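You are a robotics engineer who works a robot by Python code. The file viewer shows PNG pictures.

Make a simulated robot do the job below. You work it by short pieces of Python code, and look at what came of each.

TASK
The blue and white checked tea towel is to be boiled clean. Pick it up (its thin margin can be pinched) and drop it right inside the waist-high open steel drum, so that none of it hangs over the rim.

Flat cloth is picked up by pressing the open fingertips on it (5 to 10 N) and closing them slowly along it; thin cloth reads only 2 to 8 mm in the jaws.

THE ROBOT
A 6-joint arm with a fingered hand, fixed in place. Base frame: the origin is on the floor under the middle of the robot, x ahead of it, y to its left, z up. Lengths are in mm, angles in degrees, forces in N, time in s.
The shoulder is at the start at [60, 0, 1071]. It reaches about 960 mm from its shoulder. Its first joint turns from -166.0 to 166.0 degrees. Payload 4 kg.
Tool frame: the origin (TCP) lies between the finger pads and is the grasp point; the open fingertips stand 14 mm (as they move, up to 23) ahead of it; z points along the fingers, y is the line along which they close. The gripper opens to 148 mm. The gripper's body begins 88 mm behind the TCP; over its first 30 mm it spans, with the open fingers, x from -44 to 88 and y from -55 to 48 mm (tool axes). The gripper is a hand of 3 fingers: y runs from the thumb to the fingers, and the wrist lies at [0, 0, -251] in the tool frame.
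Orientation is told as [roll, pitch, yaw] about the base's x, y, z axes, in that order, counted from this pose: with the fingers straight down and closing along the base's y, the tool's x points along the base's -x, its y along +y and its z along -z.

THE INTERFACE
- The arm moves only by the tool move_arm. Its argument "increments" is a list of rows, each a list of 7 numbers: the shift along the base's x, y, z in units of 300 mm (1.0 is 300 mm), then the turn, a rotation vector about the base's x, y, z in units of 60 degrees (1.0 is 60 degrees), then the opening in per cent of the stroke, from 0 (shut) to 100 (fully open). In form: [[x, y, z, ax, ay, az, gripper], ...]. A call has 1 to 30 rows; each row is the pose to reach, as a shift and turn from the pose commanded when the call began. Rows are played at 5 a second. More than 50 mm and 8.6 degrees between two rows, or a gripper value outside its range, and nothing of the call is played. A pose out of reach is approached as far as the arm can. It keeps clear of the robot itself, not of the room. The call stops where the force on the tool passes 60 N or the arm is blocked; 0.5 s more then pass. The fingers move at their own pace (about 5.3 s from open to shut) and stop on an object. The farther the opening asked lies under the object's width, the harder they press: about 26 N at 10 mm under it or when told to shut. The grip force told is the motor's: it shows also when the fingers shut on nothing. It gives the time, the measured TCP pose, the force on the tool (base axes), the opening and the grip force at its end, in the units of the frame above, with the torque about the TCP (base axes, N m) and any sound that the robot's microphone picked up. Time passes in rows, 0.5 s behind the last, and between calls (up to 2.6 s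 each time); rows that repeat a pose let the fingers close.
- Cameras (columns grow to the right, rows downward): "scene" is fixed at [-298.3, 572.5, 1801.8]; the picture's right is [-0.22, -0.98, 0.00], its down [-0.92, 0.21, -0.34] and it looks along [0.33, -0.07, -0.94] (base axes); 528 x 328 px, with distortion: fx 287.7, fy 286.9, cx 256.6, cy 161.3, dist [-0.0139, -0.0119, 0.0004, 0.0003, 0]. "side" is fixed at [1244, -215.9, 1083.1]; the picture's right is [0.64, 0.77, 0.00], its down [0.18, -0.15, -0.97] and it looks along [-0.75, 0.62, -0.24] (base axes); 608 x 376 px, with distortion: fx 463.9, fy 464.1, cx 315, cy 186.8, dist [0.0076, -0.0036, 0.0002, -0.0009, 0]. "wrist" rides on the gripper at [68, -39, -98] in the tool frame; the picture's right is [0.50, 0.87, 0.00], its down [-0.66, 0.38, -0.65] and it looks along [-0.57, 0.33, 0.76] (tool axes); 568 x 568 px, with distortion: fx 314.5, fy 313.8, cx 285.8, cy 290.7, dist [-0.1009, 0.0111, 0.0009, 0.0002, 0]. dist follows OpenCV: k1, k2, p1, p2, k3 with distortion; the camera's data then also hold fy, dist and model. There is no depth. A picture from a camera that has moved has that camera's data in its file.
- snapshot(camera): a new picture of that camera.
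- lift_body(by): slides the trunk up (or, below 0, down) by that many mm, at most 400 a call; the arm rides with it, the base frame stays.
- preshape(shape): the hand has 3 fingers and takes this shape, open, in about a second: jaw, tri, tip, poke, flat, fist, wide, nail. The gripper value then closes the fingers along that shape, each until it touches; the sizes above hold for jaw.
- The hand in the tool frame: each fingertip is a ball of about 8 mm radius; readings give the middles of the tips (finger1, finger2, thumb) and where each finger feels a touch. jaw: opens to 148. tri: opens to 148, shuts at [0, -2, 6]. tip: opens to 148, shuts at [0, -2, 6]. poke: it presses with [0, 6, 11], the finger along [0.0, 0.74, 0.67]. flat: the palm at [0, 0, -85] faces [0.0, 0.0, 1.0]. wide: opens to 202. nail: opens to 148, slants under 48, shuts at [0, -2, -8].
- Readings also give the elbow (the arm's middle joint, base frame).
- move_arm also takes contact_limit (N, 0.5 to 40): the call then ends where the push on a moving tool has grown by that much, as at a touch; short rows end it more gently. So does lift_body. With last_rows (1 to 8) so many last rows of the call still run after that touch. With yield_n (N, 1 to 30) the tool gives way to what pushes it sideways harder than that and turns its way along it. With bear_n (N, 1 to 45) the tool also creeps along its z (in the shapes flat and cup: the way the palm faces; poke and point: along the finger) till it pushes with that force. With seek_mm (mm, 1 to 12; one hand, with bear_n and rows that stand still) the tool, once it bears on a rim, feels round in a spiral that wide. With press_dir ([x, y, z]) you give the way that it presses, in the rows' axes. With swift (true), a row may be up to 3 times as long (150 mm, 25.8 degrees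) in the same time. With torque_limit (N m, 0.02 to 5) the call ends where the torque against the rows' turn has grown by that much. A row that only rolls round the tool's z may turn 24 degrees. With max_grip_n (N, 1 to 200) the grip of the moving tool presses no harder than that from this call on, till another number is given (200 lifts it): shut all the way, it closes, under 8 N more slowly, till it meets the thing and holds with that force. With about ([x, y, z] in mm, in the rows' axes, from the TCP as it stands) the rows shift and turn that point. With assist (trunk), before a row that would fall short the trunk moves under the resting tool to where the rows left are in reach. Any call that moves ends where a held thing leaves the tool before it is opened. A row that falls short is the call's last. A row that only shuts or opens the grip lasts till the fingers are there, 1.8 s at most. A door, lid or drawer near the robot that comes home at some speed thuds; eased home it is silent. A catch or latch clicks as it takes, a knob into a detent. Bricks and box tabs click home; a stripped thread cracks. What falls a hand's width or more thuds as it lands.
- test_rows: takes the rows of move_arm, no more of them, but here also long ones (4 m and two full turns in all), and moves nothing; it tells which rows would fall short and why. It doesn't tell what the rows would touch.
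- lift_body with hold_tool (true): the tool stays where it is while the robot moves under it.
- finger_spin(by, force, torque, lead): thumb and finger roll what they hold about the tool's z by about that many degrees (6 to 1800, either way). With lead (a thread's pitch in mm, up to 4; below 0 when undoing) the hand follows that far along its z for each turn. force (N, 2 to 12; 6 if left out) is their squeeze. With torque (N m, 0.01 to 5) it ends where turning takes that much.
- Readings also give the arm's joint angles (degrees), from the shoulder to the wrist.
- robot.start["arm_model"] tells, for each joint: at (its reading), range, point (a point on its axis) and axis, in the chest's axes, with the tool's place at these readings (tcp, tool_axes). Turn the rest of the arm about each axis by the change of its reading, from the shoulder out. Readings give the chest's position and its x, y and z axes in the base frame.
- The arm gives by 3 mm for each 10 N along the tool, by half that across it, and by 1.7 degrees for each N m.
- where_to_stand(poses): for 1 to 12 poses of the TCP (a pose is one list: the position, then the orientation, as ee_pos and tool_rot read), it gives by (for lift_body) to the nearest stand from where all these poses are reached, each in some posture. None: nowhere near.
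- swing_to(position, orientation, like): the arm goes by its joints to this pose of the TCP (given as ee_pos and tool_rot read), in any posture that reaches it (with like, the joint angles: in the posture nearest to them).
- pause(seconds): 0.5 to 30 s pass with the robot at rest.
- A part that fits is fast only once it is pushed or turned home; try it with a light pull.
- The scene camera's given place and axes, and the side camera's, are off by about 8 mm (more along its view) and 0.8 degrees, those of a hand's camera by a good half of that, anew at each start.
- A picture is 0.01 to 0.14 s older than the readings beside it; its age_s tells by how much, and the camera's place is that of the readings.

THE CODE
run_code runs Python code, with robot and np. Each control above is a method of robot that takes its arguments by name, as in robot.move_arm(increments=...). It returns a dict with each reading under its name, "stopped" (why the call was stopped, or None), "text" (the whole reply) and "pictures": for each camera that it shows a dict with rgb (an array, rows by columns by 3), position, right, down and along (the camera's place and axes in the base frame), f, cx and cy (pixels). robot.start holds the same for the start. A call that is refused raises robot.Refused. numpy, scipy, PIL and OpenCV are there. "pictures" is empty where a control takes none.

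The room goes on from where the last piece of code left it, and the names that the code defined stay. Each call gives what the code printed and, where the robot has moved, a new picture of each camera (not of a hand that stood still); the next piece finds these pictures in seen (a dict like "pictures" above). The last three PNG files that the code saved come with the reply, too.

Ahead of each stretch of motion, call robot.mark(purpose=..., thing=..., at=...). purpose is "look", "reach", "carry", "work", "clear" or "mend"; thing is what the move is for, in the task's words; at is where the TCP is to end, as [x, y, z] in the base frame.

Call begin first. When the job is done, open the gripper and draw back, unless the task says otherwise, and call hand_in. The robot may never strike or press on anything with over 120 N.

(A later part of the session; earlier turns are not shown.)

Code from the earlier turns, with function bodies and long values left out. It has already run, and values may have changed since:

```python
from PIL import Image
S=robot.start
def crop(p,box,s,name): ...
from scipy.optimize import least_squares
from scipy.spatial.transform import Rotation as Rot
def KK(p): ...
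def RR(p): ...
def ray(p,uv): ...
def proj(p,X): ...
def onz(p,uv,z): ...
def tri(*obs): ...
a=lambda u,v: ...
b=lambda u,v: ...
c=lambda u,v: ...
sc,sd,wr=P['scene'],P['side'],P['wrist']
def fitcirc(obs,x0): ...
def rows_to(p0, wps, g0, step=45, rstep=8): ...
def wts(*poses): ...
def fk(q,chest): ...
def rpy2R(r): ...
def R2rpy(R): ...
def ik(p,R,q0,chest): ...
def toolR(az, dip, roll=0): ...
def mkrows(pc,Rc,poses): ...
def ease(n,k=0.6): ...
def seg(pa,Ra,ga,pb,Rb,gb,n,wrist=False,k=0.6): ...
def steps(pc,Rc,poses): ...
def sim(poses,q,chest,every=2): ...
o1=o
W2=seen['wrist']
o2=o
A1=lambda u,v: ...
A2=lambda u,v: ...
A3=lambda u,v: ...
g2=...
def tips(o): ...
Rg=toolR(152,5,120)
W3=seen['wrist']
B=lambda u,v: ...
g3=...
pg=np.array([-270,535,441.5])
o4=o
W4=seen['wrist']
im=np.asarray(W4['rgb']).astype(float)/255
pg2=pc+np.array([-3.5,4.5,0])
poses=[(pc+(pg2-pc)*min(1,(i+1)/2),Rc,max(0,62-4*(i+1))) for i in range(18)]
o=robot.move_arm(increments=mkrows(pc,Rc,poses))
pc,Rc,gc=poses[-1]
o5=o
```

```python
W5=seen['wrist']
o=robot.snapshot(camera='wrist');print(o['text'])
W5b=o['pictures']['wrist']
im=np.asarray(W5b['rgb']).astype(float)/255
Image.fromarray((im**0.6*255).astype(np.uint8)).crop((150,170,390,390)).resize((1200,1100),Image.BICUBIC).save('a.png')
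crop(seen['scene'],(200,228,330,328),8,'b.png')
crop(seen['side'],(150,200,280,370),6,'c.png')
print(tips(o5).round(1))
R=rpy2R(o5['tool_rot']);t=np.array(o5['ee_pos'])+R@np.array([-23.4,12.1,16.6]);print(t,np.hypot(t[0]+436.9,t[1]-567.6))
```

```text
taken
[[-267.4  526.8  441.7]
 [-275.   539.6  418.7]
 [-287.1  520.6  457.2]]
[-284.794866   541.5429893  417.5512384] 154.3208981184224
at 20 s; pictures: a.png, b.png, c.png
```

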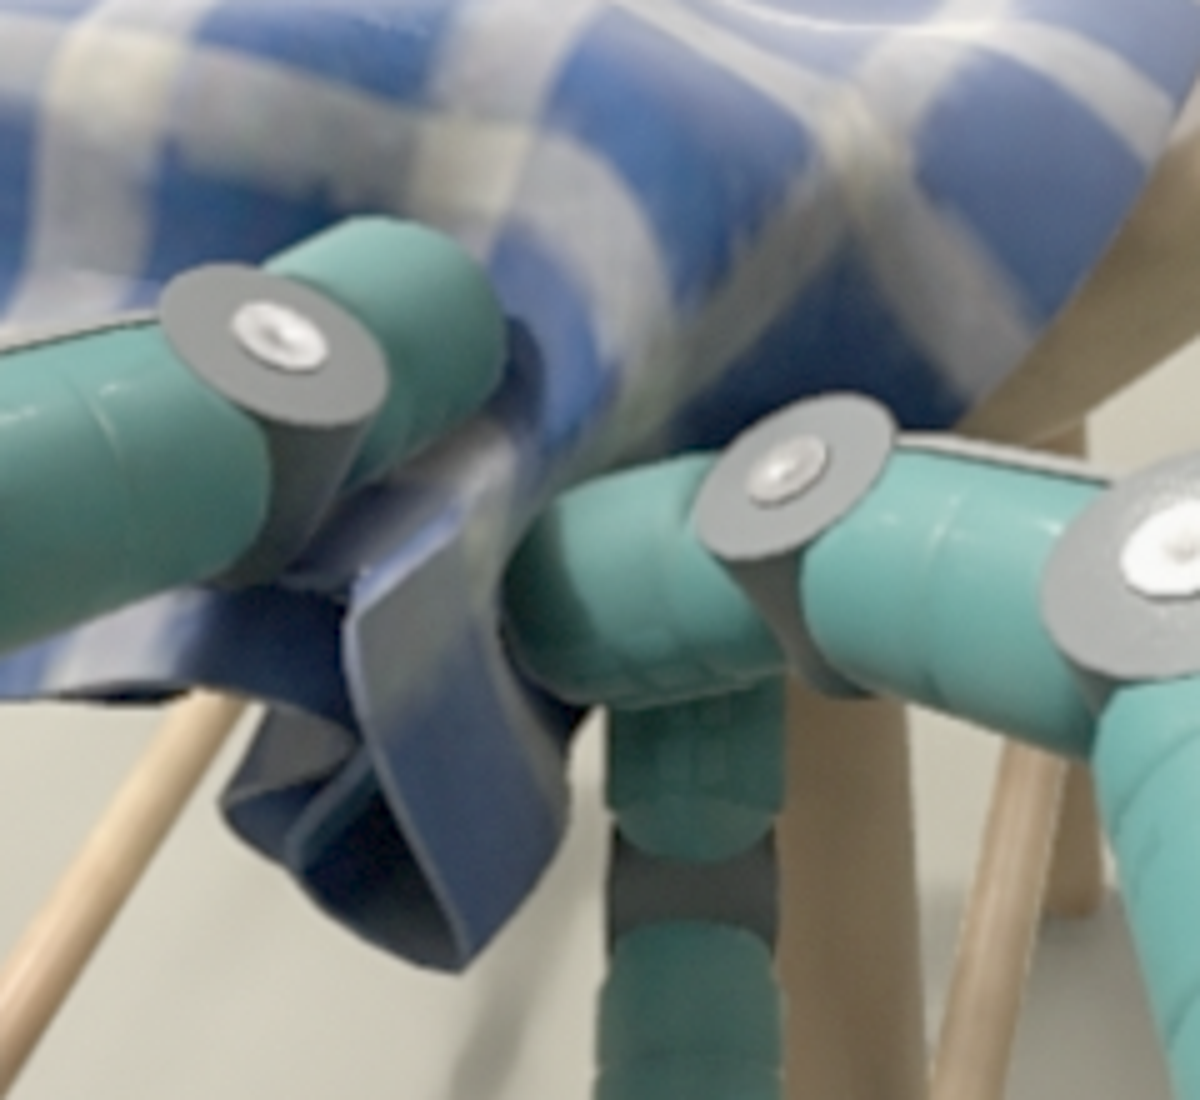

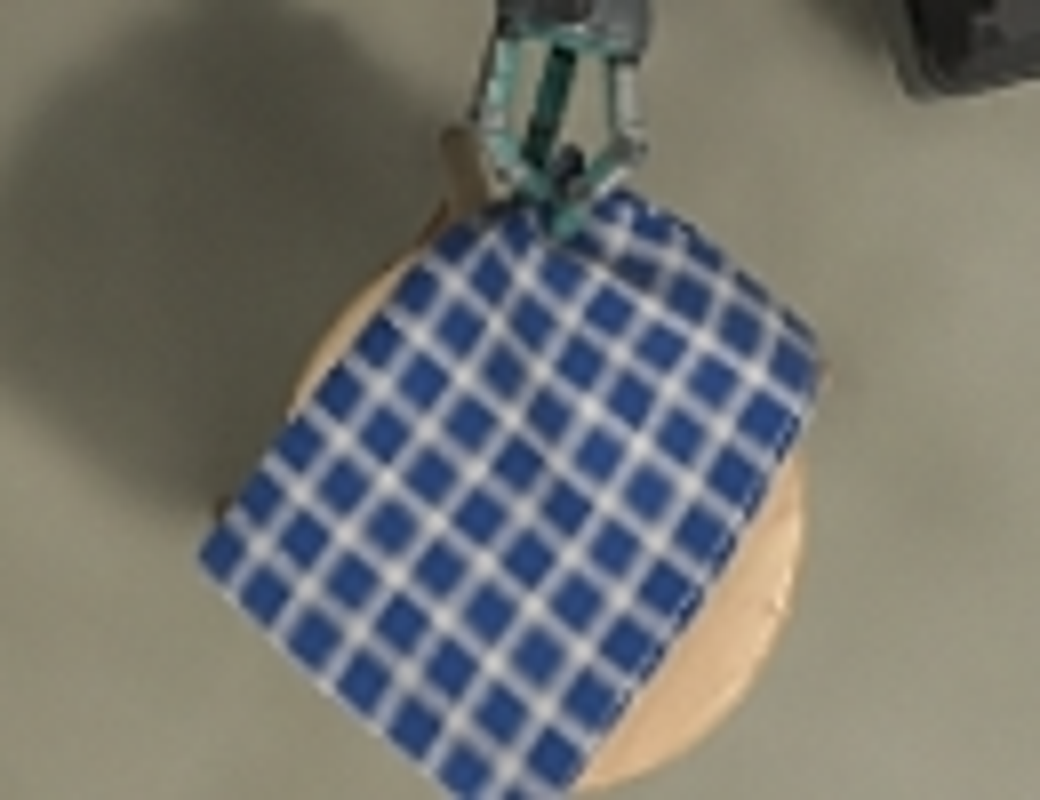

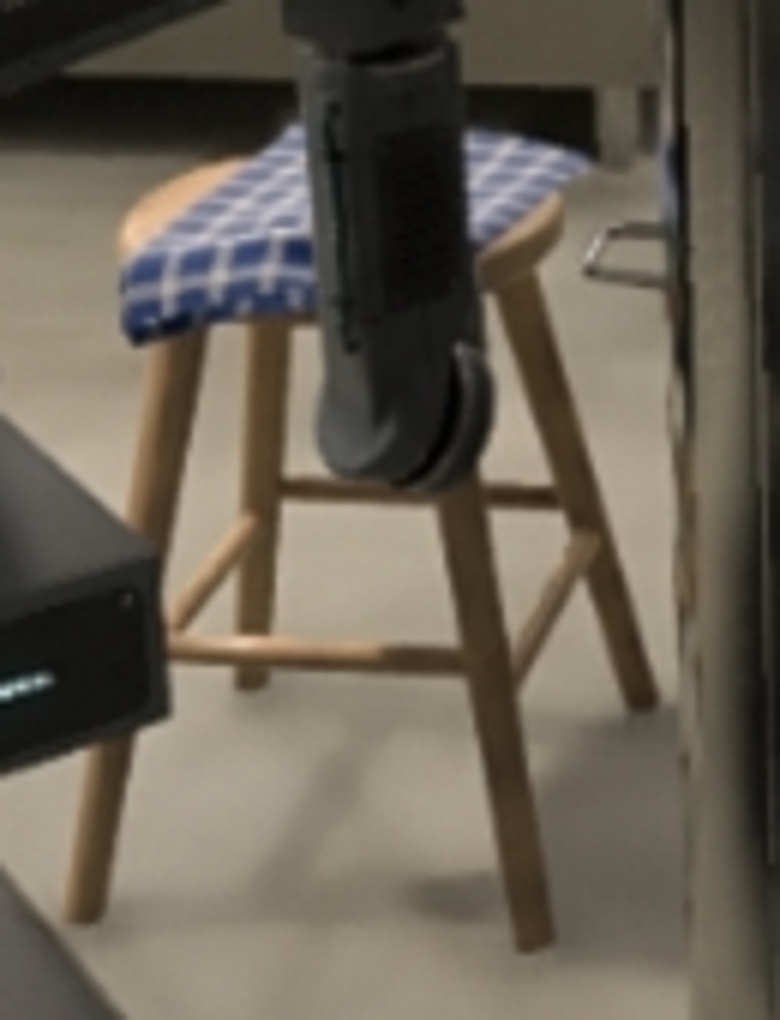

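```python
offs=[(4,-1,1),(8,-2,4),(11,-3,10),(13,-4,18),(14,-4,28),(14,-4,40),(14,-4,55),(14,-4,72),(14,-4,90),(14,-4,105)]
poses=[(pc+np.array(d,float),Rc,0) for d in offs]
robot.mark(purpose='carry',thing='blue and white checked tea towel',at=poses[-1][0].tolist())
o=robot.move_arm(increments=mkrows(pc,Rc,poses));print(o['text'])
if o['stopped'] is None: pc,Rc,gc=poses[-1]
o6=o
```

```text
time_s: 22.3
ee_pos: [-258.5, 535.2, 549.6]
tool_rot: [-79.9, 59.5, -109.5]
contact_force: [1.1, -0.3, 0.1]
wrist_torque: [-0.03, 0.01, -0.03]
finger_gap: 9.3
gripper_force: 11.7
shape: jaw
fingertips: [[-9.4, -2.6, -6.1], [-9.2, 11.0, 6.9], [-0.5, -12.3, 4.6]]
joint angles: [-103.2, 60.8, 0.0, 113.6, 101.0, 97.7, -85.7]
elbow: [-23.3, 352.1, 880.8]
joints allow a turn about the tool's z of: [250.0, -80.0]
trunk travel left (down, up): [-152.0, 438.0]
chest position: [-0.8, 0.2, 720.4]
chest axes: [[1.0, 0.0, 0.0009], [0.0, 1.0, -0.0016], [-0.0009, 0.0016, 1.0]]
at 22 s; pictures: scene, wrist, side
```

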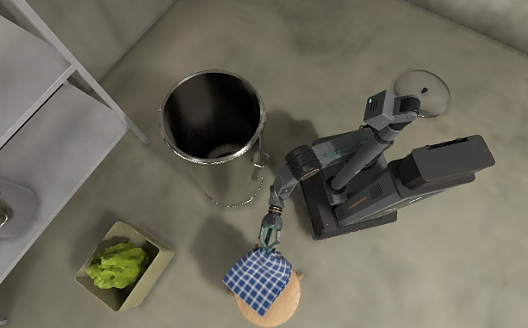

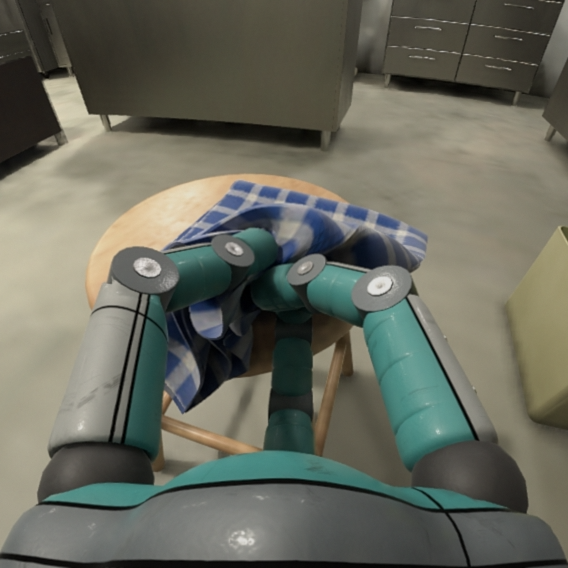

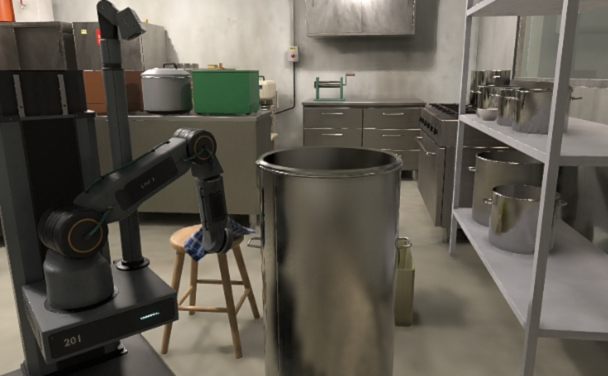

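```python
robot.mark(purpose='carry',thing='blue and white checked tea towel',at=(pc+[0,0,400]).tolist())
o=robot.lift_body(by=400);print(o['text'])
if o['stopped'] is None: pc=pc+np.array([0,0,400.])
o7=o
```

```text
time_s: 28.1
ee_pos: [-258.5, 536.2, 947.1]
tool_rot: [-80.0, 59.5, -109.6]
contact_force: [0.4, -0.2, -1.0]
wrist_torque: [-0.02, 0.06, -0.03]
finger_gap: 0.1
gripper_force: 26.5
shape: jaw
fingertips: [[-24.8, -16.3, -17.0], [24.9, -0.2, -10.0], [0.2, 7.5, 1.6]]
joint angles: [-103.1, 60.7, 0.0, 113.8, 101.0, 97.7, -85.6]
elbow: [-23.6, 351.4, 1280.5]
trunk travel left (down, up): [-552.0, 38.0]
chest position: [-0.4, 2.7, 1118.3]
chest axes: [[1.0, 0.0, 0.0009], [0.0, 1.0, -0.0016], [-0.0009, 0.0016, 1.0]]
at 28 s; pictures: scene, wrist, side
```

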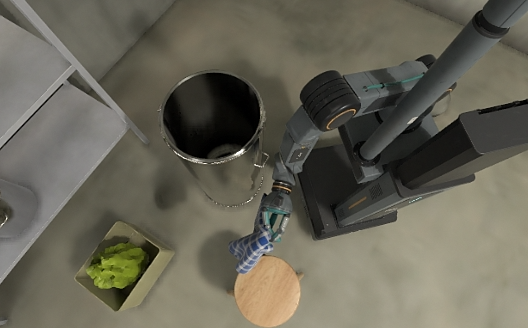

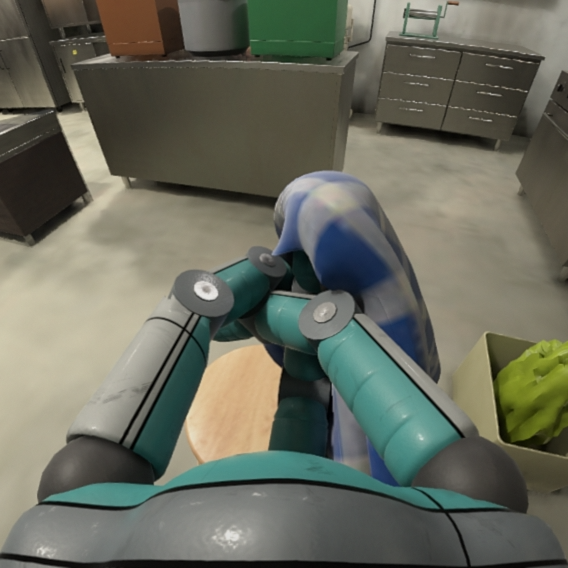

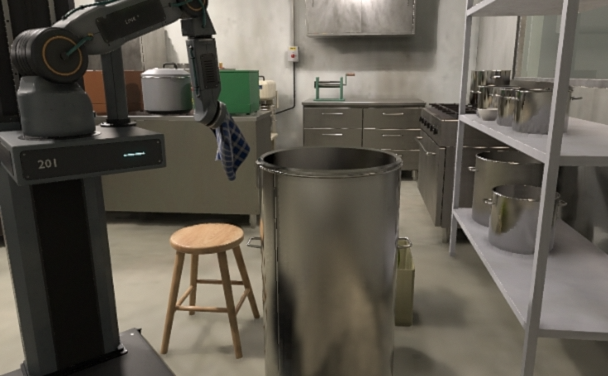

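```python
SC7,SD7,W7=seen['scene'],seen['side'],seen['wrist']
crop(SC7,(210,180,320,290),9,'a.png')
crop(SD7,(180,80,280,200),8,'b.png')
# correct the fixed cameras with fingertips and wrist-measured points
def corr(p,x):
    q=dict(p);R=Rot.from_rotvec(np.radians(x[:3])).as_matrix()
    for k in ('right','down','along'): q[k]=R@np.array(p[k],float)
    q['position']=np.array(p['position'],float)+x[3:];return q
def calib(p,X,uv):
    f=lambda x:np.r_[(proj(corr(p,x),np.array(X))-np.array(uv)).ravel()/0.7,x[:3]/0.8,x[3:]/8]
    s=least_squares(f,np.zeros(6));print(s.x.round(2),np.abs(s.fun).max().round(2));return s.x
cr=lambda x0,y0,s:(lambda u,v:(x0+u/s-.5,y0+v/s-.5))
X=[*tips(S),*tips(o1),*tips(o2)]
uv=[c(617,297),c(553,40),c(848,112)]+[cr(240,140,10)(*q) for q in [(178,768),(321,838),(467,884)]]+[A3(*q) for q in [(334,390),(440,438),(551,476)]]
xs=calib(sc,X,uv)
X=[*tips(S),[-258,544,409]]
uv=[cr(220,0,10)(*q) for q in [(448,482),(757,463),(185,460)]]+[b(430,340)]
xd=calib(sd,X,uv)
print(fitcirc([(corr(sc,xs),[c(*q) for q in [(440,137),(300,172),(200,250),(140,390),(175,540),(260,620),(400,650),(550,620),(660,535),(720,400),(690,265),(560,163)]]),
 (wr,[(218,205),(232,150),(275,103),(345,78),(410,90),(455,128),(230,258),(270,295),(335,313),(400,297),(450,258)]),
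 (corr(sd,xd),[cr(240,130,6)(*q) for q in [(140,178),(937,178),(540,103),(540,238),(300,222),(800,222)]])],[250,600,850,170]))
print('low end',tri((corr(SC7,xs),(239,272)),(corr(SD7,xd),(231,180))),'side end',tri((corr(SC7,xs),(229,243)),(corr(SD7,xd),(250,150))))
```

```text
[ 0.56  0.4  -0.12 -4.89 -0.54 11.15] 1.39
[-0.11 -0.03  0.36 -5.36  0.21 -1.97] 0.67
(array([255.8, 626.4, 849. , 182.8]), array([-0.4, -0.4, -0.6, -0.6, -1.2, -1.2,  0.5,  0.8,  1. ,  0.4,  0.1,
        0.7,  0.9, -1.1, -1.7, -1.4,  0.8,  2.1,  0.1,  2.5,  0.9,  0.7,
       -0.9,  0.9, -3.3, -0.4,  1.2,  1.6,  0.7]))
low end (array([-325. ,  645.2,  677.4]), [8.0, 8.0]) side end (array([-220.3,  659.7,  805.5]), [2.6, 2.6])
at 28 s; pictures: a.png, b.png
```

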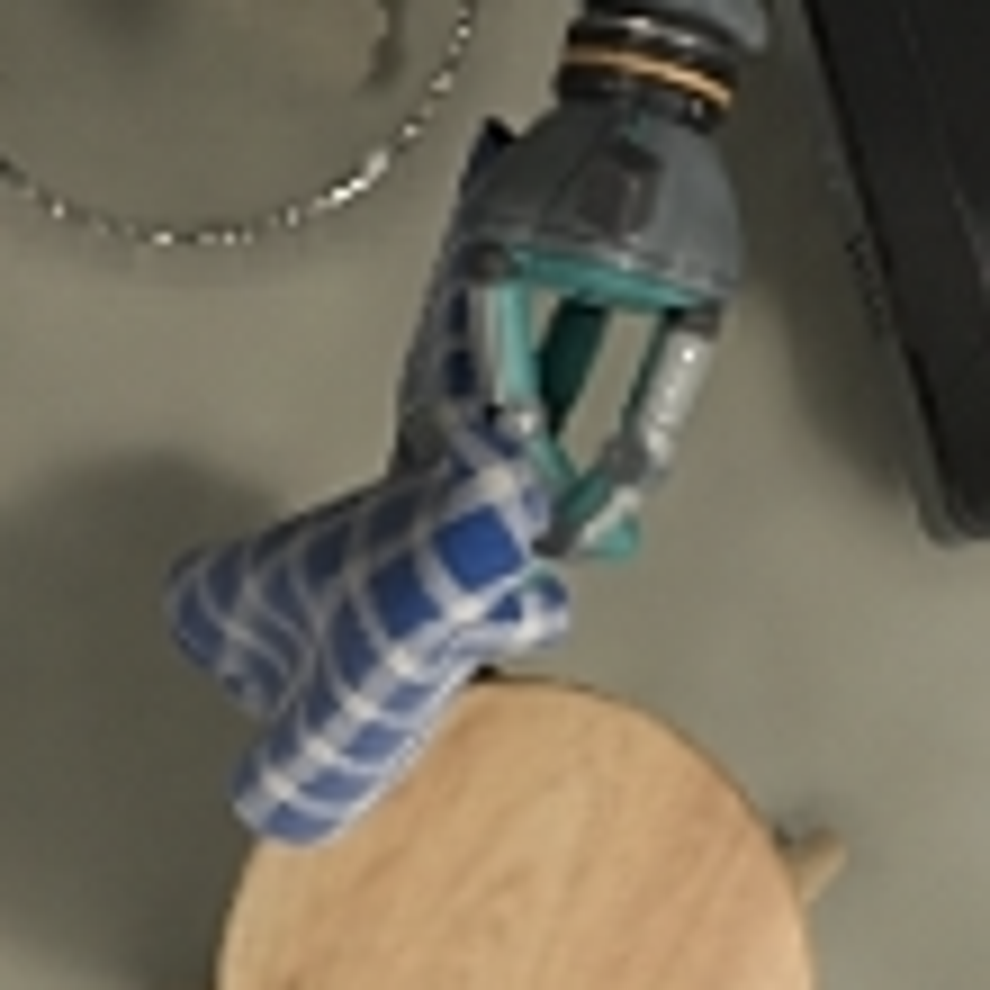

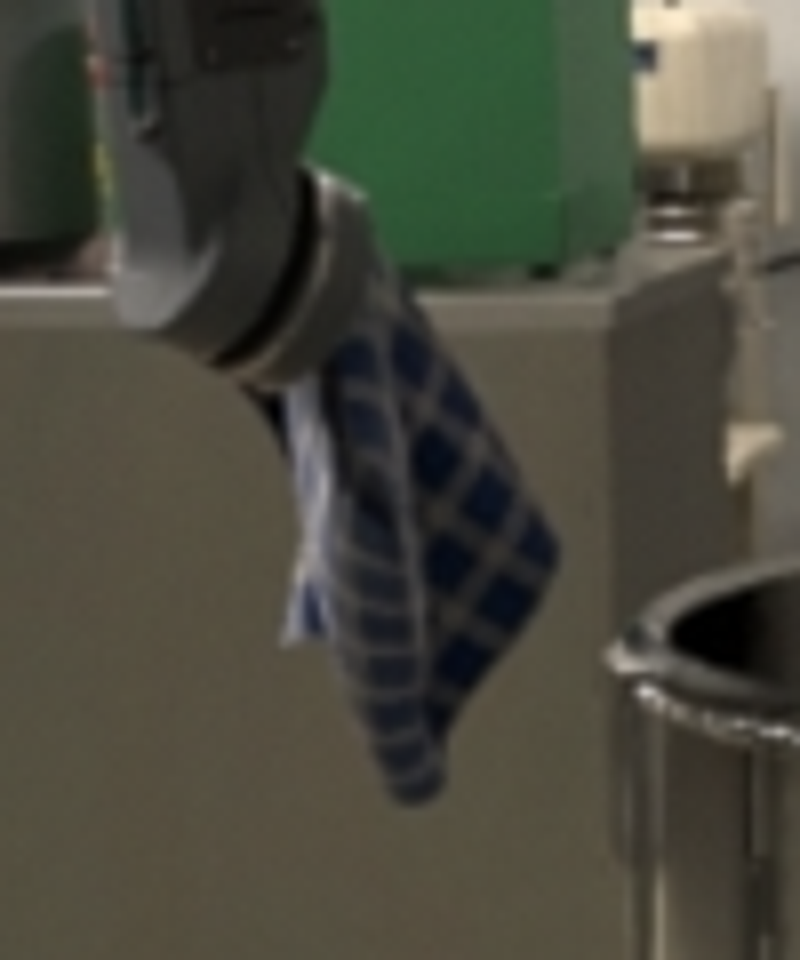

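```python
for uv in [(239,272),(264.5,193),(229,247),(272,247)]:
    print(uv,[tri((corr(SC7,xs),uv),(corr(SD7,xd),w)) for w in [(231,180),(249.5,148),(215,160)]])
def cyl(p): return np.hypot(p[0]-60,p[1]),np.degrees(np.arctan2(p[1],p[0]-60))
r_a,az_a=cyl(pc);pe=np.array([205,615,1215.]);r_b,az_b=cyl(pe)
poses=[]
for t in ease(28,0.8):
    sa=t**2.2; sz=1-(1-t)**2.2
    az=az_a+(az_b-az_a)*sa;r=r_a+(r_b-r_a)*sa
    poses.append((np.array([60+r*np.cos(np.radians(az)),r*np.sin(np.radians(az)),pc[2]+(pe[2]-pc[2])*sz]),toolR(152+az-az_a,5,120),0))
print(steps(pc,Rc,poses));sim(poses,o7['joint angles'],np.array(o7['chest position']),3)
print(robot.test_rows(increments=mkrows(pc,Rc,poses))['text'])
```

```text
(239, 272) [(array([-325. ,  645.2,  677.4]), [8.0, 8.0]), (array([-302.7,  672.1,  799.3]), [32.9, 32.9]), (array([-334.9,  615.9,  760.8]), [33.9, 33.9])]
(264.5, 193) [(array([-66.9, 495.8, 744.4]), [0.3, 0.3]), (array([-70.9, 531.8, 842. ]), [33.7, 33.7]), (array([-91.5, 480.5, 810. ]), [22.6, 22.6])]
(229, 247) [(array([-244.6,  635.3,  698.3]), [38.0, 38.0]), (array([-232.6,  663.2,  810.8]), [4.3, 4.3]), (array([-259.1,  607.3,  778.5]), [60.7, 60.7])]
(272, 247) [(array([-244.2,  547.7,  704.7]), [38.9, 38.9]), (array([-229.6,  581.8,  820.2]), [72.6, 72.6]), (array([-260.5,  527.7,  778.4]), [11.4, 11.4])]
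(np.float64(33.6), np.float64(3.0))
0 [-259.  536.  952.] [-103.   60.    0.  114.  101.   97.  -85.] 0.0 elbow [ -23.  351. 1281.] wrist [-39. 418. 974.]
3 [-258.  536.  988.] [-103.   55.    0.  116.  102.   95.  -82.] 0.0 elbow [ -18.  336. 1312.] wrist [ -38.  419. 1009.]
6 [-251.  541. 1039.] [-102.   48.    0.  118.  103.   90.  -76.] 0.0 elbow [  -8.  310. 1354.] wrist [ -32.  420. 1061.]
9 [-229.  553. 1094.] [-100.   40.    0.  119.  103.   85.  -68.] 0.0 elbow [  10.  279. 1394.] wrist [ -16.  424. 1116.]
12 [-186.  574. 1143.] [-96.  34.   0. 118. 103.  80. -60.] 0.0 elbow [  35.  251. 1423.] wrist [  17.  429. 1165.]
15 [-118.  600. 1179.] [-89.  30.   0. 117. 103.  76. -54.] 0.0 elbow [  64.  229. 1440.] wrist [  67.  432. 1201.]
18 [ -28.  622. 1201.] [-81.  28.   0. 115. 102.  73. -50.] 0.0 elbow [  95.  213. 1449.] wrist [ 130.  428. 1223.]
21 [  71.  629. 1212.] [-72.  27.   0. 114. 102.  72. -47.] 0.0 elbow [ 126.  200. 1453.] wrist [ 197.  414. 1233.]
24 [ 157.  624. 1215.] [-64.  27.   0. 114. 102.  71. -47.] 0.0 elbow [ 152.  188. 1453.] wrist [ 252.  393. 1237.]
27 [ 205.  615. 1215.] [-59.  27.   0. 114. 101.  71. -47.] 0.0 elbow [ 166.  181. 1453.] wrist [ 282.  377. 1237.]
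every row is in reach
fingertips at the last pose, as now bent (base frame): [[186.0, 590.0, 1204.0], [220.0, 612.0, 1240.0], [212.0, 618.0, 1214.0]]
at 31 s; pictures: scene, wrist, side
```

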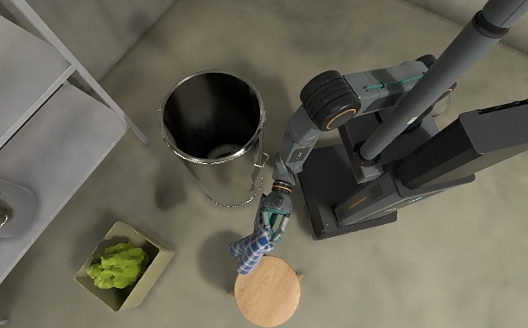

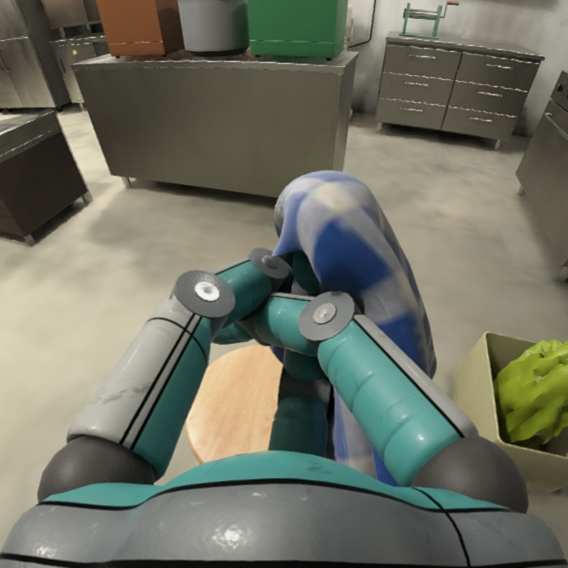

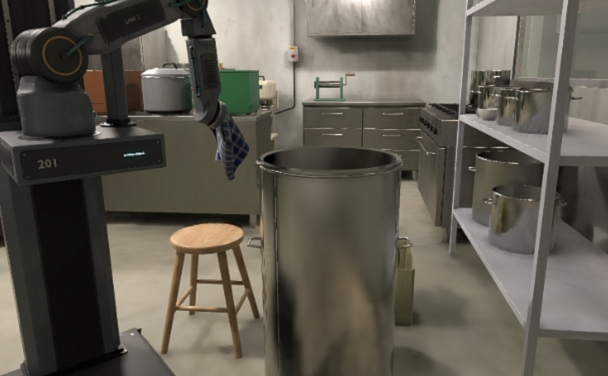

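```python
pe=np.array([195,635,1205.]);r_b,az_b=cyl(pe)
poses=[]
for t in ease(28,0.8):
    sa=t**2.0; sz=1-(1-t)**2.2
    az=az_a+(az_b-az_a)*sa;r=r_a+(r_b-r_a)*sa
    poses.append((np.array([60+r*np.cos(np.radians(az)),r*np.sin(np.radians(az)),pc[2]+(pe[2]-pc[2])*sz]),toolR(152+az-az_a,5,120),0))
azh=152+az_b-az_a
robot.mark(purpose='carry',thing='blue and white checked tea towel',at=pe.tolist())
o=robot.move_arm(increments=mkrows(pc,Rc,poses));print(o['text'],azh)
if o['stopped'] is None: pc,Rc,gc=poses[-1]
o8=o
```

```text
time_s: 38.2
ee_pos: [196.8, 637.7, 1207.4]
tool_rot: [-80.4, 59.7, -152.6]
contact_force: [-0.6, -0.5, -1.9]
wrist_torque: [-0.01, 0.03, -0.04]
finger_gap: 0.1
gripper_force: 25.5
shape: jaw
fingertips: [[-26.1, -16.2, -18.2], [25.8, -0.2, -11.1], [-0.1, 7.9, 0.0]]
joint angles: [-61.5, 29.2, 0.0, 110.5, 102.5, 70.6, -46.2]
elbow: [167.3, 196.1, 1443.2]
joints allow a turn about the tool's z of: [210.0, -120.0]
trunk travel left (down, up): [-552.0, 38.0]
chest position: [-1.0, 1.4, 1118.7]
chest axes: [[1.0, 0.0, 0.0001], [0.0, 1.0, -0.0014], [-0.0001, 0.0014, 1.0]] 109.1757695159232
at 38 s; pictures: scene, wrist, side
```

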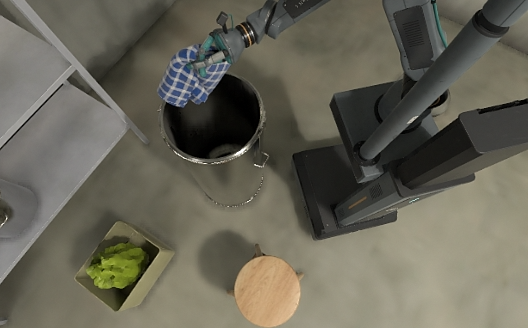

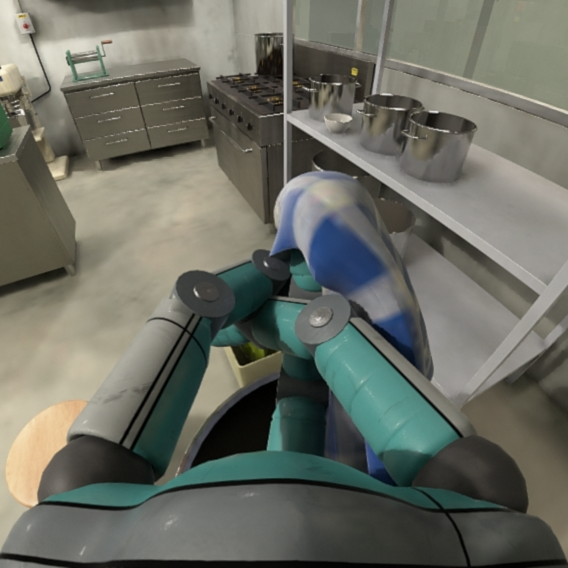

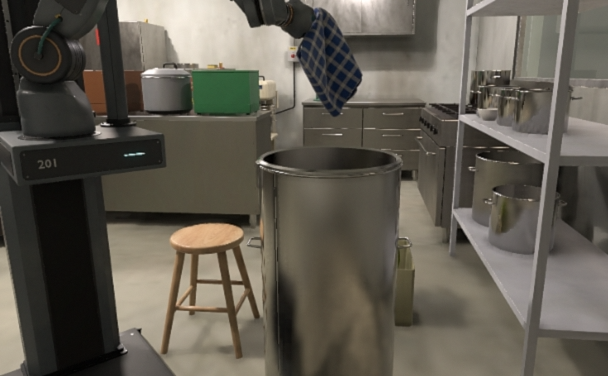

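```python
SC8,SD8,W8=seen['scene'],seen['side'],seen['wrist']
crop(SC8,(145,10,275,130),8,'a.png')
crop(SD8,(265,0,395,130),8,'b.png')
```

```text
at 38 s; pictures: a.png, b.png
```

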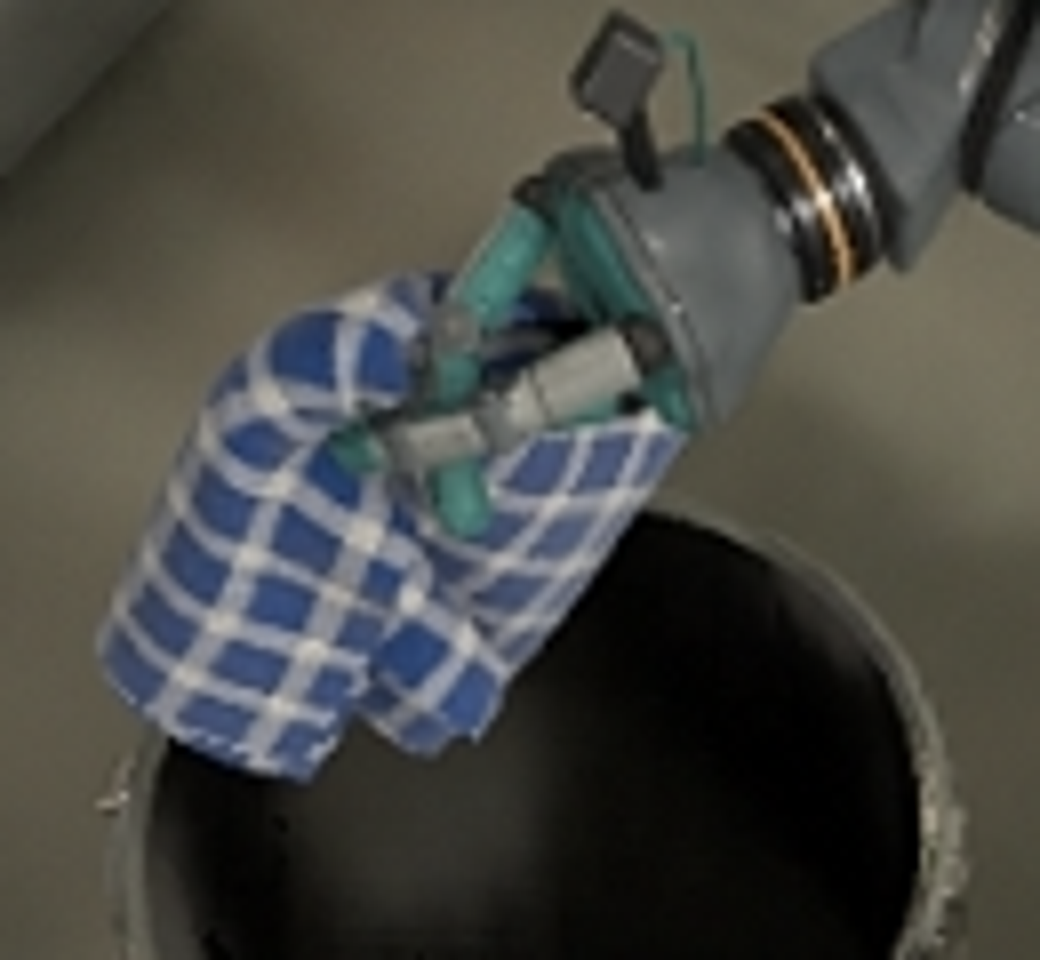

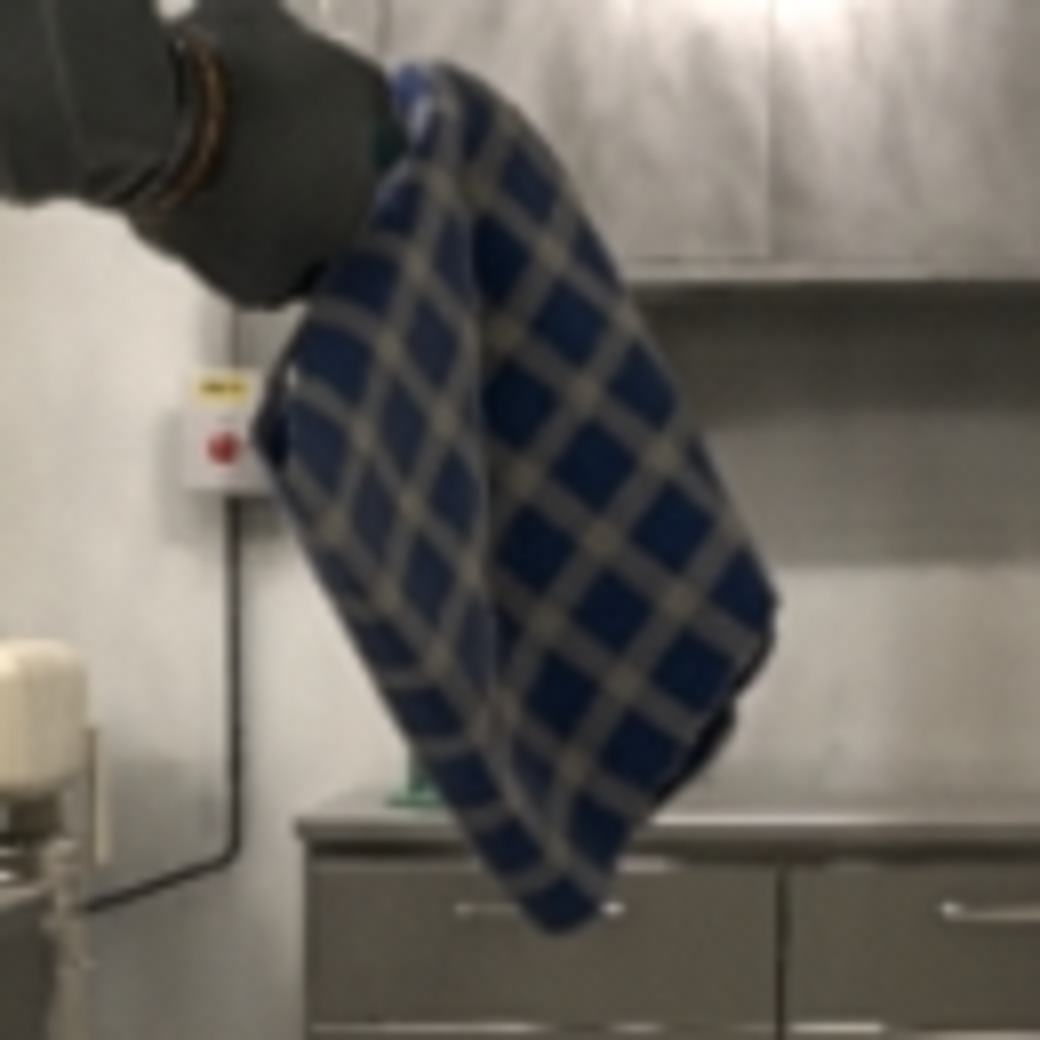

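```python
E=cr(145,10,8);F=cr(265,0,8)
for uv in [(100,655),(305,780),(430,755),(680,430),(540,295)]:
    r=[tri((corr(SC8,xs),E(*uv)),(corr(SD8,xd),F(*w))) for w in [(778,600),(735,725),(555,932),(255,430)]]
    print(uv,[(x.tolist(),e[0]) for x,e in r if e[0]<15])
pm=np.array([205,638,1095.]);Rm=toolR(azh,60,120)
pz=np.array([215,630,890.]);Rz=toolR(azh,78,120)
poses=seg(pc,Rc,0,pm,Rm,0,13)
allp=poses+seg(pm,Rm,0,pz,Rz,0,10)
print(steps(pc,Rc,allp));sim(allp,o8['joint angles'],np.array(o8['chest position']),2)
print(robot.test_rows(increments=mkrows(pc,Rc,allp))['text'])
```

```text
(100, 655) [([241.7, 765.2, 1072.7], 5.1), ([248.1, 760.0, 1038.9], 13.6)]
(305, 780) []
(430, 755) [([239.8, 661.2, 959.8], 3.5), ([117.4, 634.8, 1138.9], 7.4)]
(680, 430) [([375.8, 531.8, 973.5], 11.3), ([241.4, 533.1, 1129.5], 0.2)]
(540, 295) [([408.1, 577.7, 1034.8], 9.8)]
(np.float64(26.5), np.float64(5.5))
0 [ 195.  635. 1201.] [-61.  29.   0. 110. 101.  68. -44.] 0.0 elbow [ 166.  196. 1444.] wrist [ 277.  400. 1232.]
2 [ 197.  636. 1186.] [-62.  28.   0. 108.  97.  59. -35.] 0.0 elbow [ 162.  192. 1448.] wrist [ 277.  406. 1249.]
4 [ 199.  636. 1166.] [-63.  28.   0. 104.  87.  49. -19.] 0.0 elbow [ 157.  191. 1450.] wrist [ 274.  420. 1270.]
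6 [ 200.  637. 1145.] [-65.  28.   0.  99.  69.  41.   3.] 0.0 elbow [ 152.  197. 1447.] wrist [ 268.  443. 1289.]
8 [ 202.  637. 1123.] [-67.  30.   0.  92.  45.  40.  27.] 0.0 elbow [ 149.  211. 1439.] wrist [ 260.  472. 1303.]
10 [ 204.  638. 1106.] [-69.  33.   0.  86.  25.  45.  43.] 0.0 elbow [ 147.  228. 1428.] wrist [ 252.  500. 1310.]
12 [ 205.  638. 1095.] [-70.  35.   0.  81.  15.  50.  51.] 0.0 elbow [ 146.  241. 1418.] wrist [ 246.  520. 1312.]
14 [ 206.  637. 1066.] [-71.  38.   0.  82.  13.  48.  52.] 0.0 elbow [ 148.  253. 1407.] wrist [ 244.  528. 1288.]
16 [ 209.  635. 1019.] [-71.  42.   0.  81.  10.  47.  55.] 0.0 elbow [ 152.  274. 1387.] wrist [ 241.  541. 1249.]
18 [211. 633. 966.] [-72.  47.   0.  80.   6.  46.  59.] 0.0 elbow [ 155.  297. 1359.] wrist [ 238.  557. 1204.]
20 [214. 631. 919.] [-73.  52.   0.  77.   1.  46.  62.] 0.0 elbow [ 157.  318. 1330.] wrist [ 234.  572. 1162.]
22 [215. 630. 890.] [-73.  56.   0.  75.  -1.  47.  64.] 0.0 elbow [ 158.  330. 1310.] wrist [ 232.  581. 1135.]
every row is in reach
fingertips at the last pose, as now bent (base frame): [[197.0, 604.0, 907.0], [220.0, 654.0, 908.0], [225.0, 629.0, 891.0]]
at 41 s; pictures: scene, wrist, side
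```

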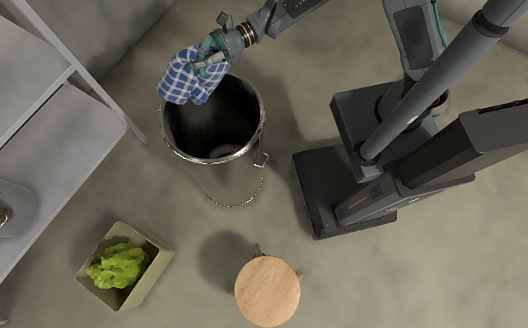

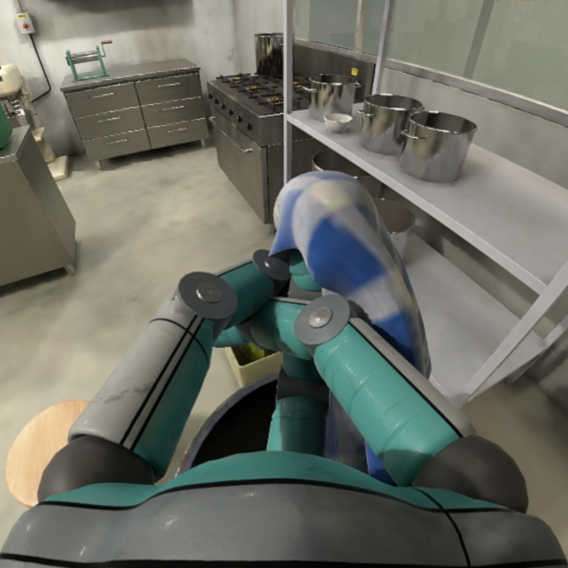

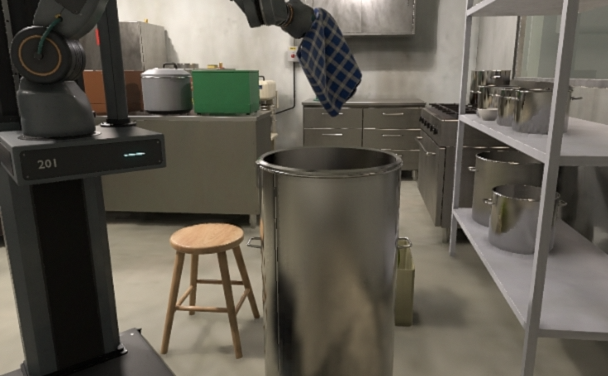

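```python
pm=np.array([205,645,1125.])
poses=seg(pc,Rc,0,pm,Rm,0,13)
robot.mark(purpose='carry',thing='blue and white checked tea towel',at=pm.tolist())
o=robot.move_arm(increments=mkrows(pc,Rc,poses));print(o['text'])
if o['stopped'] is None: pc,Rc,gc=poses[-1]
o9=o
SC9,SD9=o['pictures']['scene'],o['pictures']['side']
crop(SC9,(145,30,275,170),7,'a.png')
crop(SD9,(250,20,410,190),6,'b.png')
```

```text
time_s: 44.6
ee_pos: [206.0, 644.5, 1127.4]
tool_rot: [-16.1, 25.6, -104.4]
contact_force: [0.5, 0.0, -0.6]
wrist_torque: [-0.02, 0.0, -0.01]
finger_gap: 0.1
gripper_force: 26.3
shape: jaw
fingertips: [[-26.7, -16.1, -19.3], [25.4, -1.2, -9.9], [0.2, 7.7, 0.9]]
joint angles: [-70.4, 34.3, 0.0, 76.4, 10.1, 55.8, 52.9]
elbow: [145.3, 237.4, 1420.9]
joints allow a turn about the tool's z of: [120.0, -220.0]
trunk travel left (down, up): [-552.0, 38.0]
chest position: [-1.1, 1.6, 1118.7]
chest axes: [[1.0, 0.0, 0.0001], [0.0, 1.0, -0.0015], [-0.0001, 0.0015, 1.0]]
Traceback (most recent call last):
  File "code26", line 8, in <module>
    SC9,SD9=o['pictures']['scene'],o['pictures']['side']
            ~~~~~~~~~~~~~^^^^^^^^^
KeyError: 'scene'
at 45 s; pictures: scene, wrist, side
```

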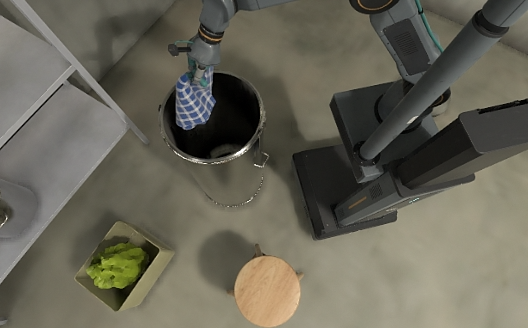

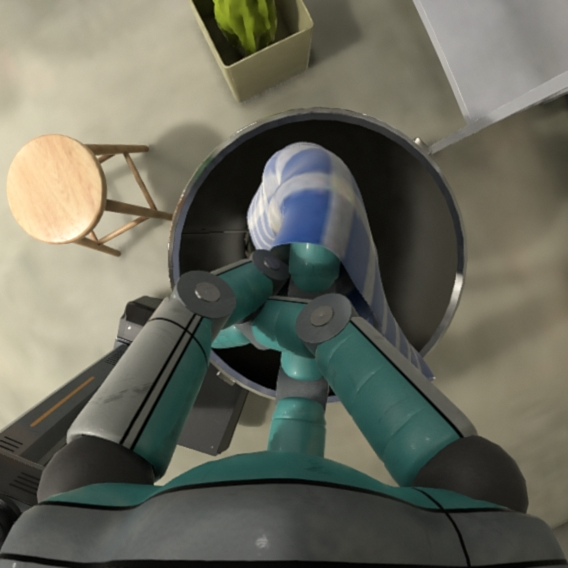

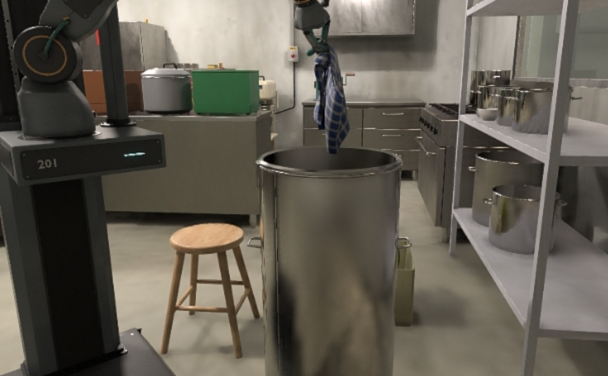

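```python
SC9,SD9,W9=seen['scene'],seen['side'],seen['wrist']
crop(SC9,(145,30,275,170),7,'a.png')
crop(SD9,(250,20,410,190),6,'b.png')
for w in [(333,153),(320,128),(349,128)]:
    print(w,tri((W9,(435,378)),(corr(SD9,xd),w)),[tri((corr(SC9,xs),s),(corr(SD9,xd),w)) for s in [(187,129),(215,101),(176,122)]])
print(fitcirc([(W9,[(181,260),(200,185),(255,133),(320,119),(385,137),(435,185),(457,260),(440,330)]),(corr(sd,xd),[cr(240,130,6)(*q) for q in [(140,178),(937,178),(540,103),(540,238),(300,222),(800,222)]])],[250,620,850,180]))
```

```text
(333, 153) (array([418. , 538.5, 896.3]), [24.4, 24.4]) [(array([199.6, 715.9, 849.8]), [14.2, 14.2]), (array([297.1, 607.6, 866.7]), [4.3, 4.3]), (array([213.1, 731. , 860.9]), [37.2, 37.2])]
(320, 128) (array([372.6, 548.2, 953.7]), [34.7, 34.7]) [(array([158.2, 701.9, 924. ]), [16.8, 16.8]), (array([252.7, 602.7, 932.5]), [0.7, 0.7]), (array([170.5, 715.8, 934.3]), [38.0, 38.0])]
(349, 128) (array([402. , 571.8, 948.3]), [0.5, 0.5]) [(array([198.2, 735.5, 908.3]), [23.3, 23.3]), (array([291.9, 629.2, 919.5]), [37.4, 37.4]), (array([211. , 750.8, 917.6]), [1.3, 1.3])]
(array([256.6, 632.8, 850.3, 183.9]), array([ 2.8, -0.6, -2.4, -0.7,  1.1,  2.2,  0.8, -2.4, -1. , -1.3,  0.2,
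        0.5,  0.7,  0.4]))
at 45 s; pictures: a.png, b.png
```

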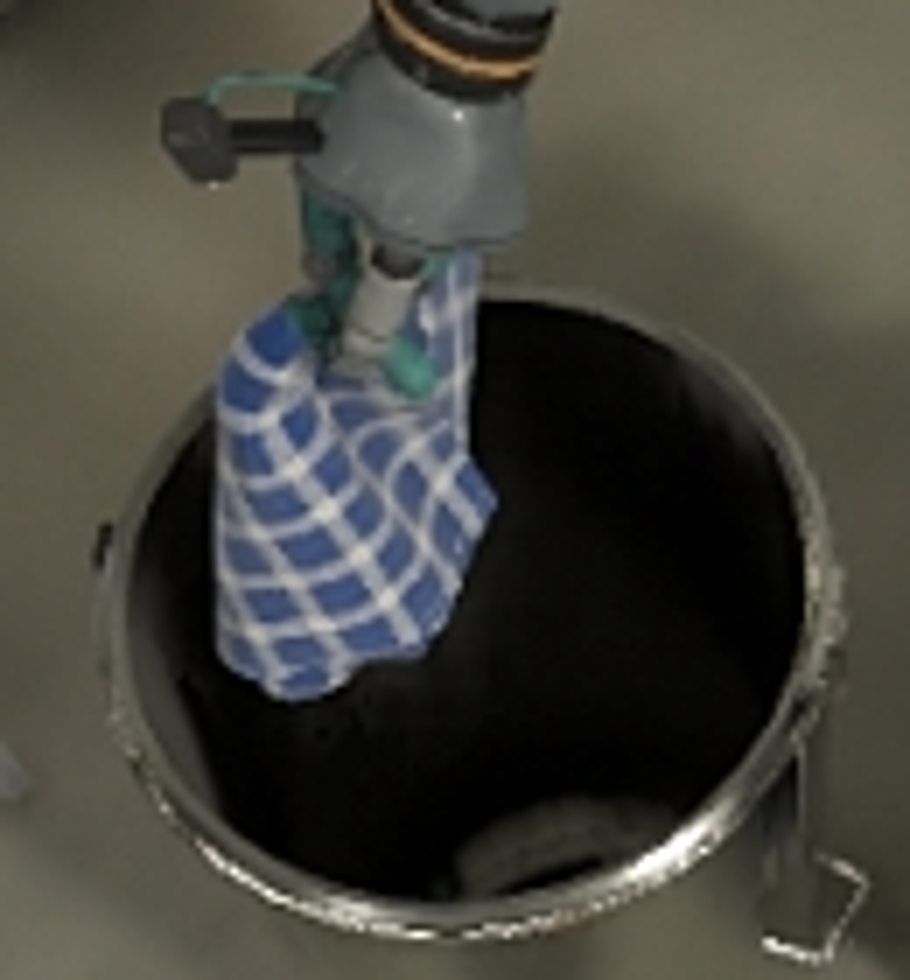

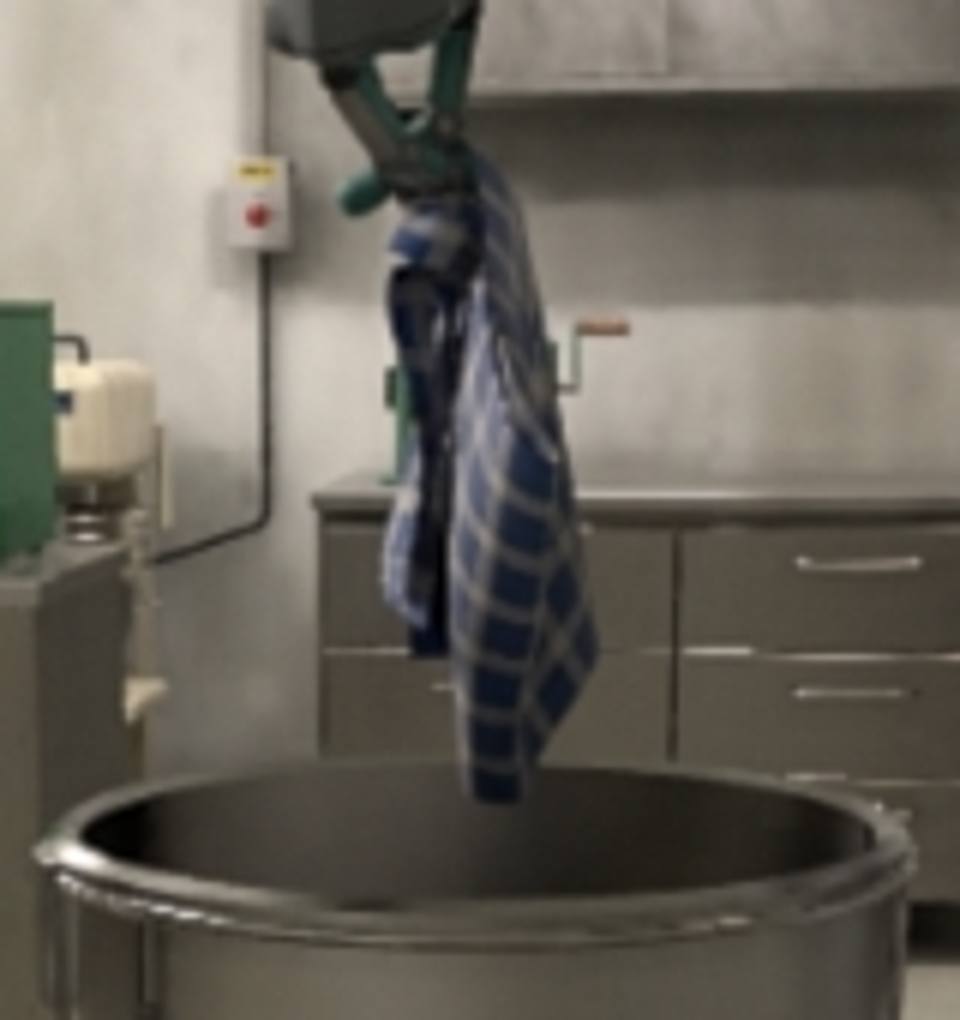

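```python
pz=np.array([212,640,865.]);Rz=toolR(azh,80,120)
cps=[pc,np.array([175,658,1075.]),np.array([185,655,960.]),pz]
poses=[]
for t in ease(15,0.6):
    p=(1-t)**3*cps[0]+3*t*(1-t)**2*cps[1]+3*t*t*(1-t)*cps[2]+t**3*cps[3]
    poses.append((p,toolR(azh,60+20*t**1.5,120),0))
robot.mark(purpose='carry',thing='blue and white checked tea towel',at=pz.tolist())
o=robot.move_arm(increments=mkrows(pc,Rc,poses));print(o['text'])
if o['stopped'] is None: pc,Rc,gc=poses[-1]
```

```text
time_s: 48.4
ee_pos: [212.9, 640.2, 868.9]
tool_rot: [-4.8, 8.5, -101.0]
contact_force: [0.7, -0.2, -0.8]
wrist_torque: [-0.01, 0.0, 0.03]
finger_gap: 0.1
gripper_force: 26.2
shape: jaw
fingertips: [[-28.2, -17.1, -19.3], [25.1, -1.8, -10.9], [0.0, 9.6, 0.3]]
joint angles: [-74.5, 59.3, 0.0, 70.4, -4.8, 49.2, 66.5]
elbow: [155.8, 342.7, 1289.0]
joints allow a turn about the tool's z of: [100.0, -240.0]
trunk travel left (down, up): [-552.0, 38.0]
chest position: [-1.0, 2.5, 1117.4]
chest axes: [[1.0, 0.0, 0.0001], [0.0, 1.0, -0.0018], [-0.0001, 0.0018, 1.0]]
at 48 s; pictures: scene, wrist, side
```

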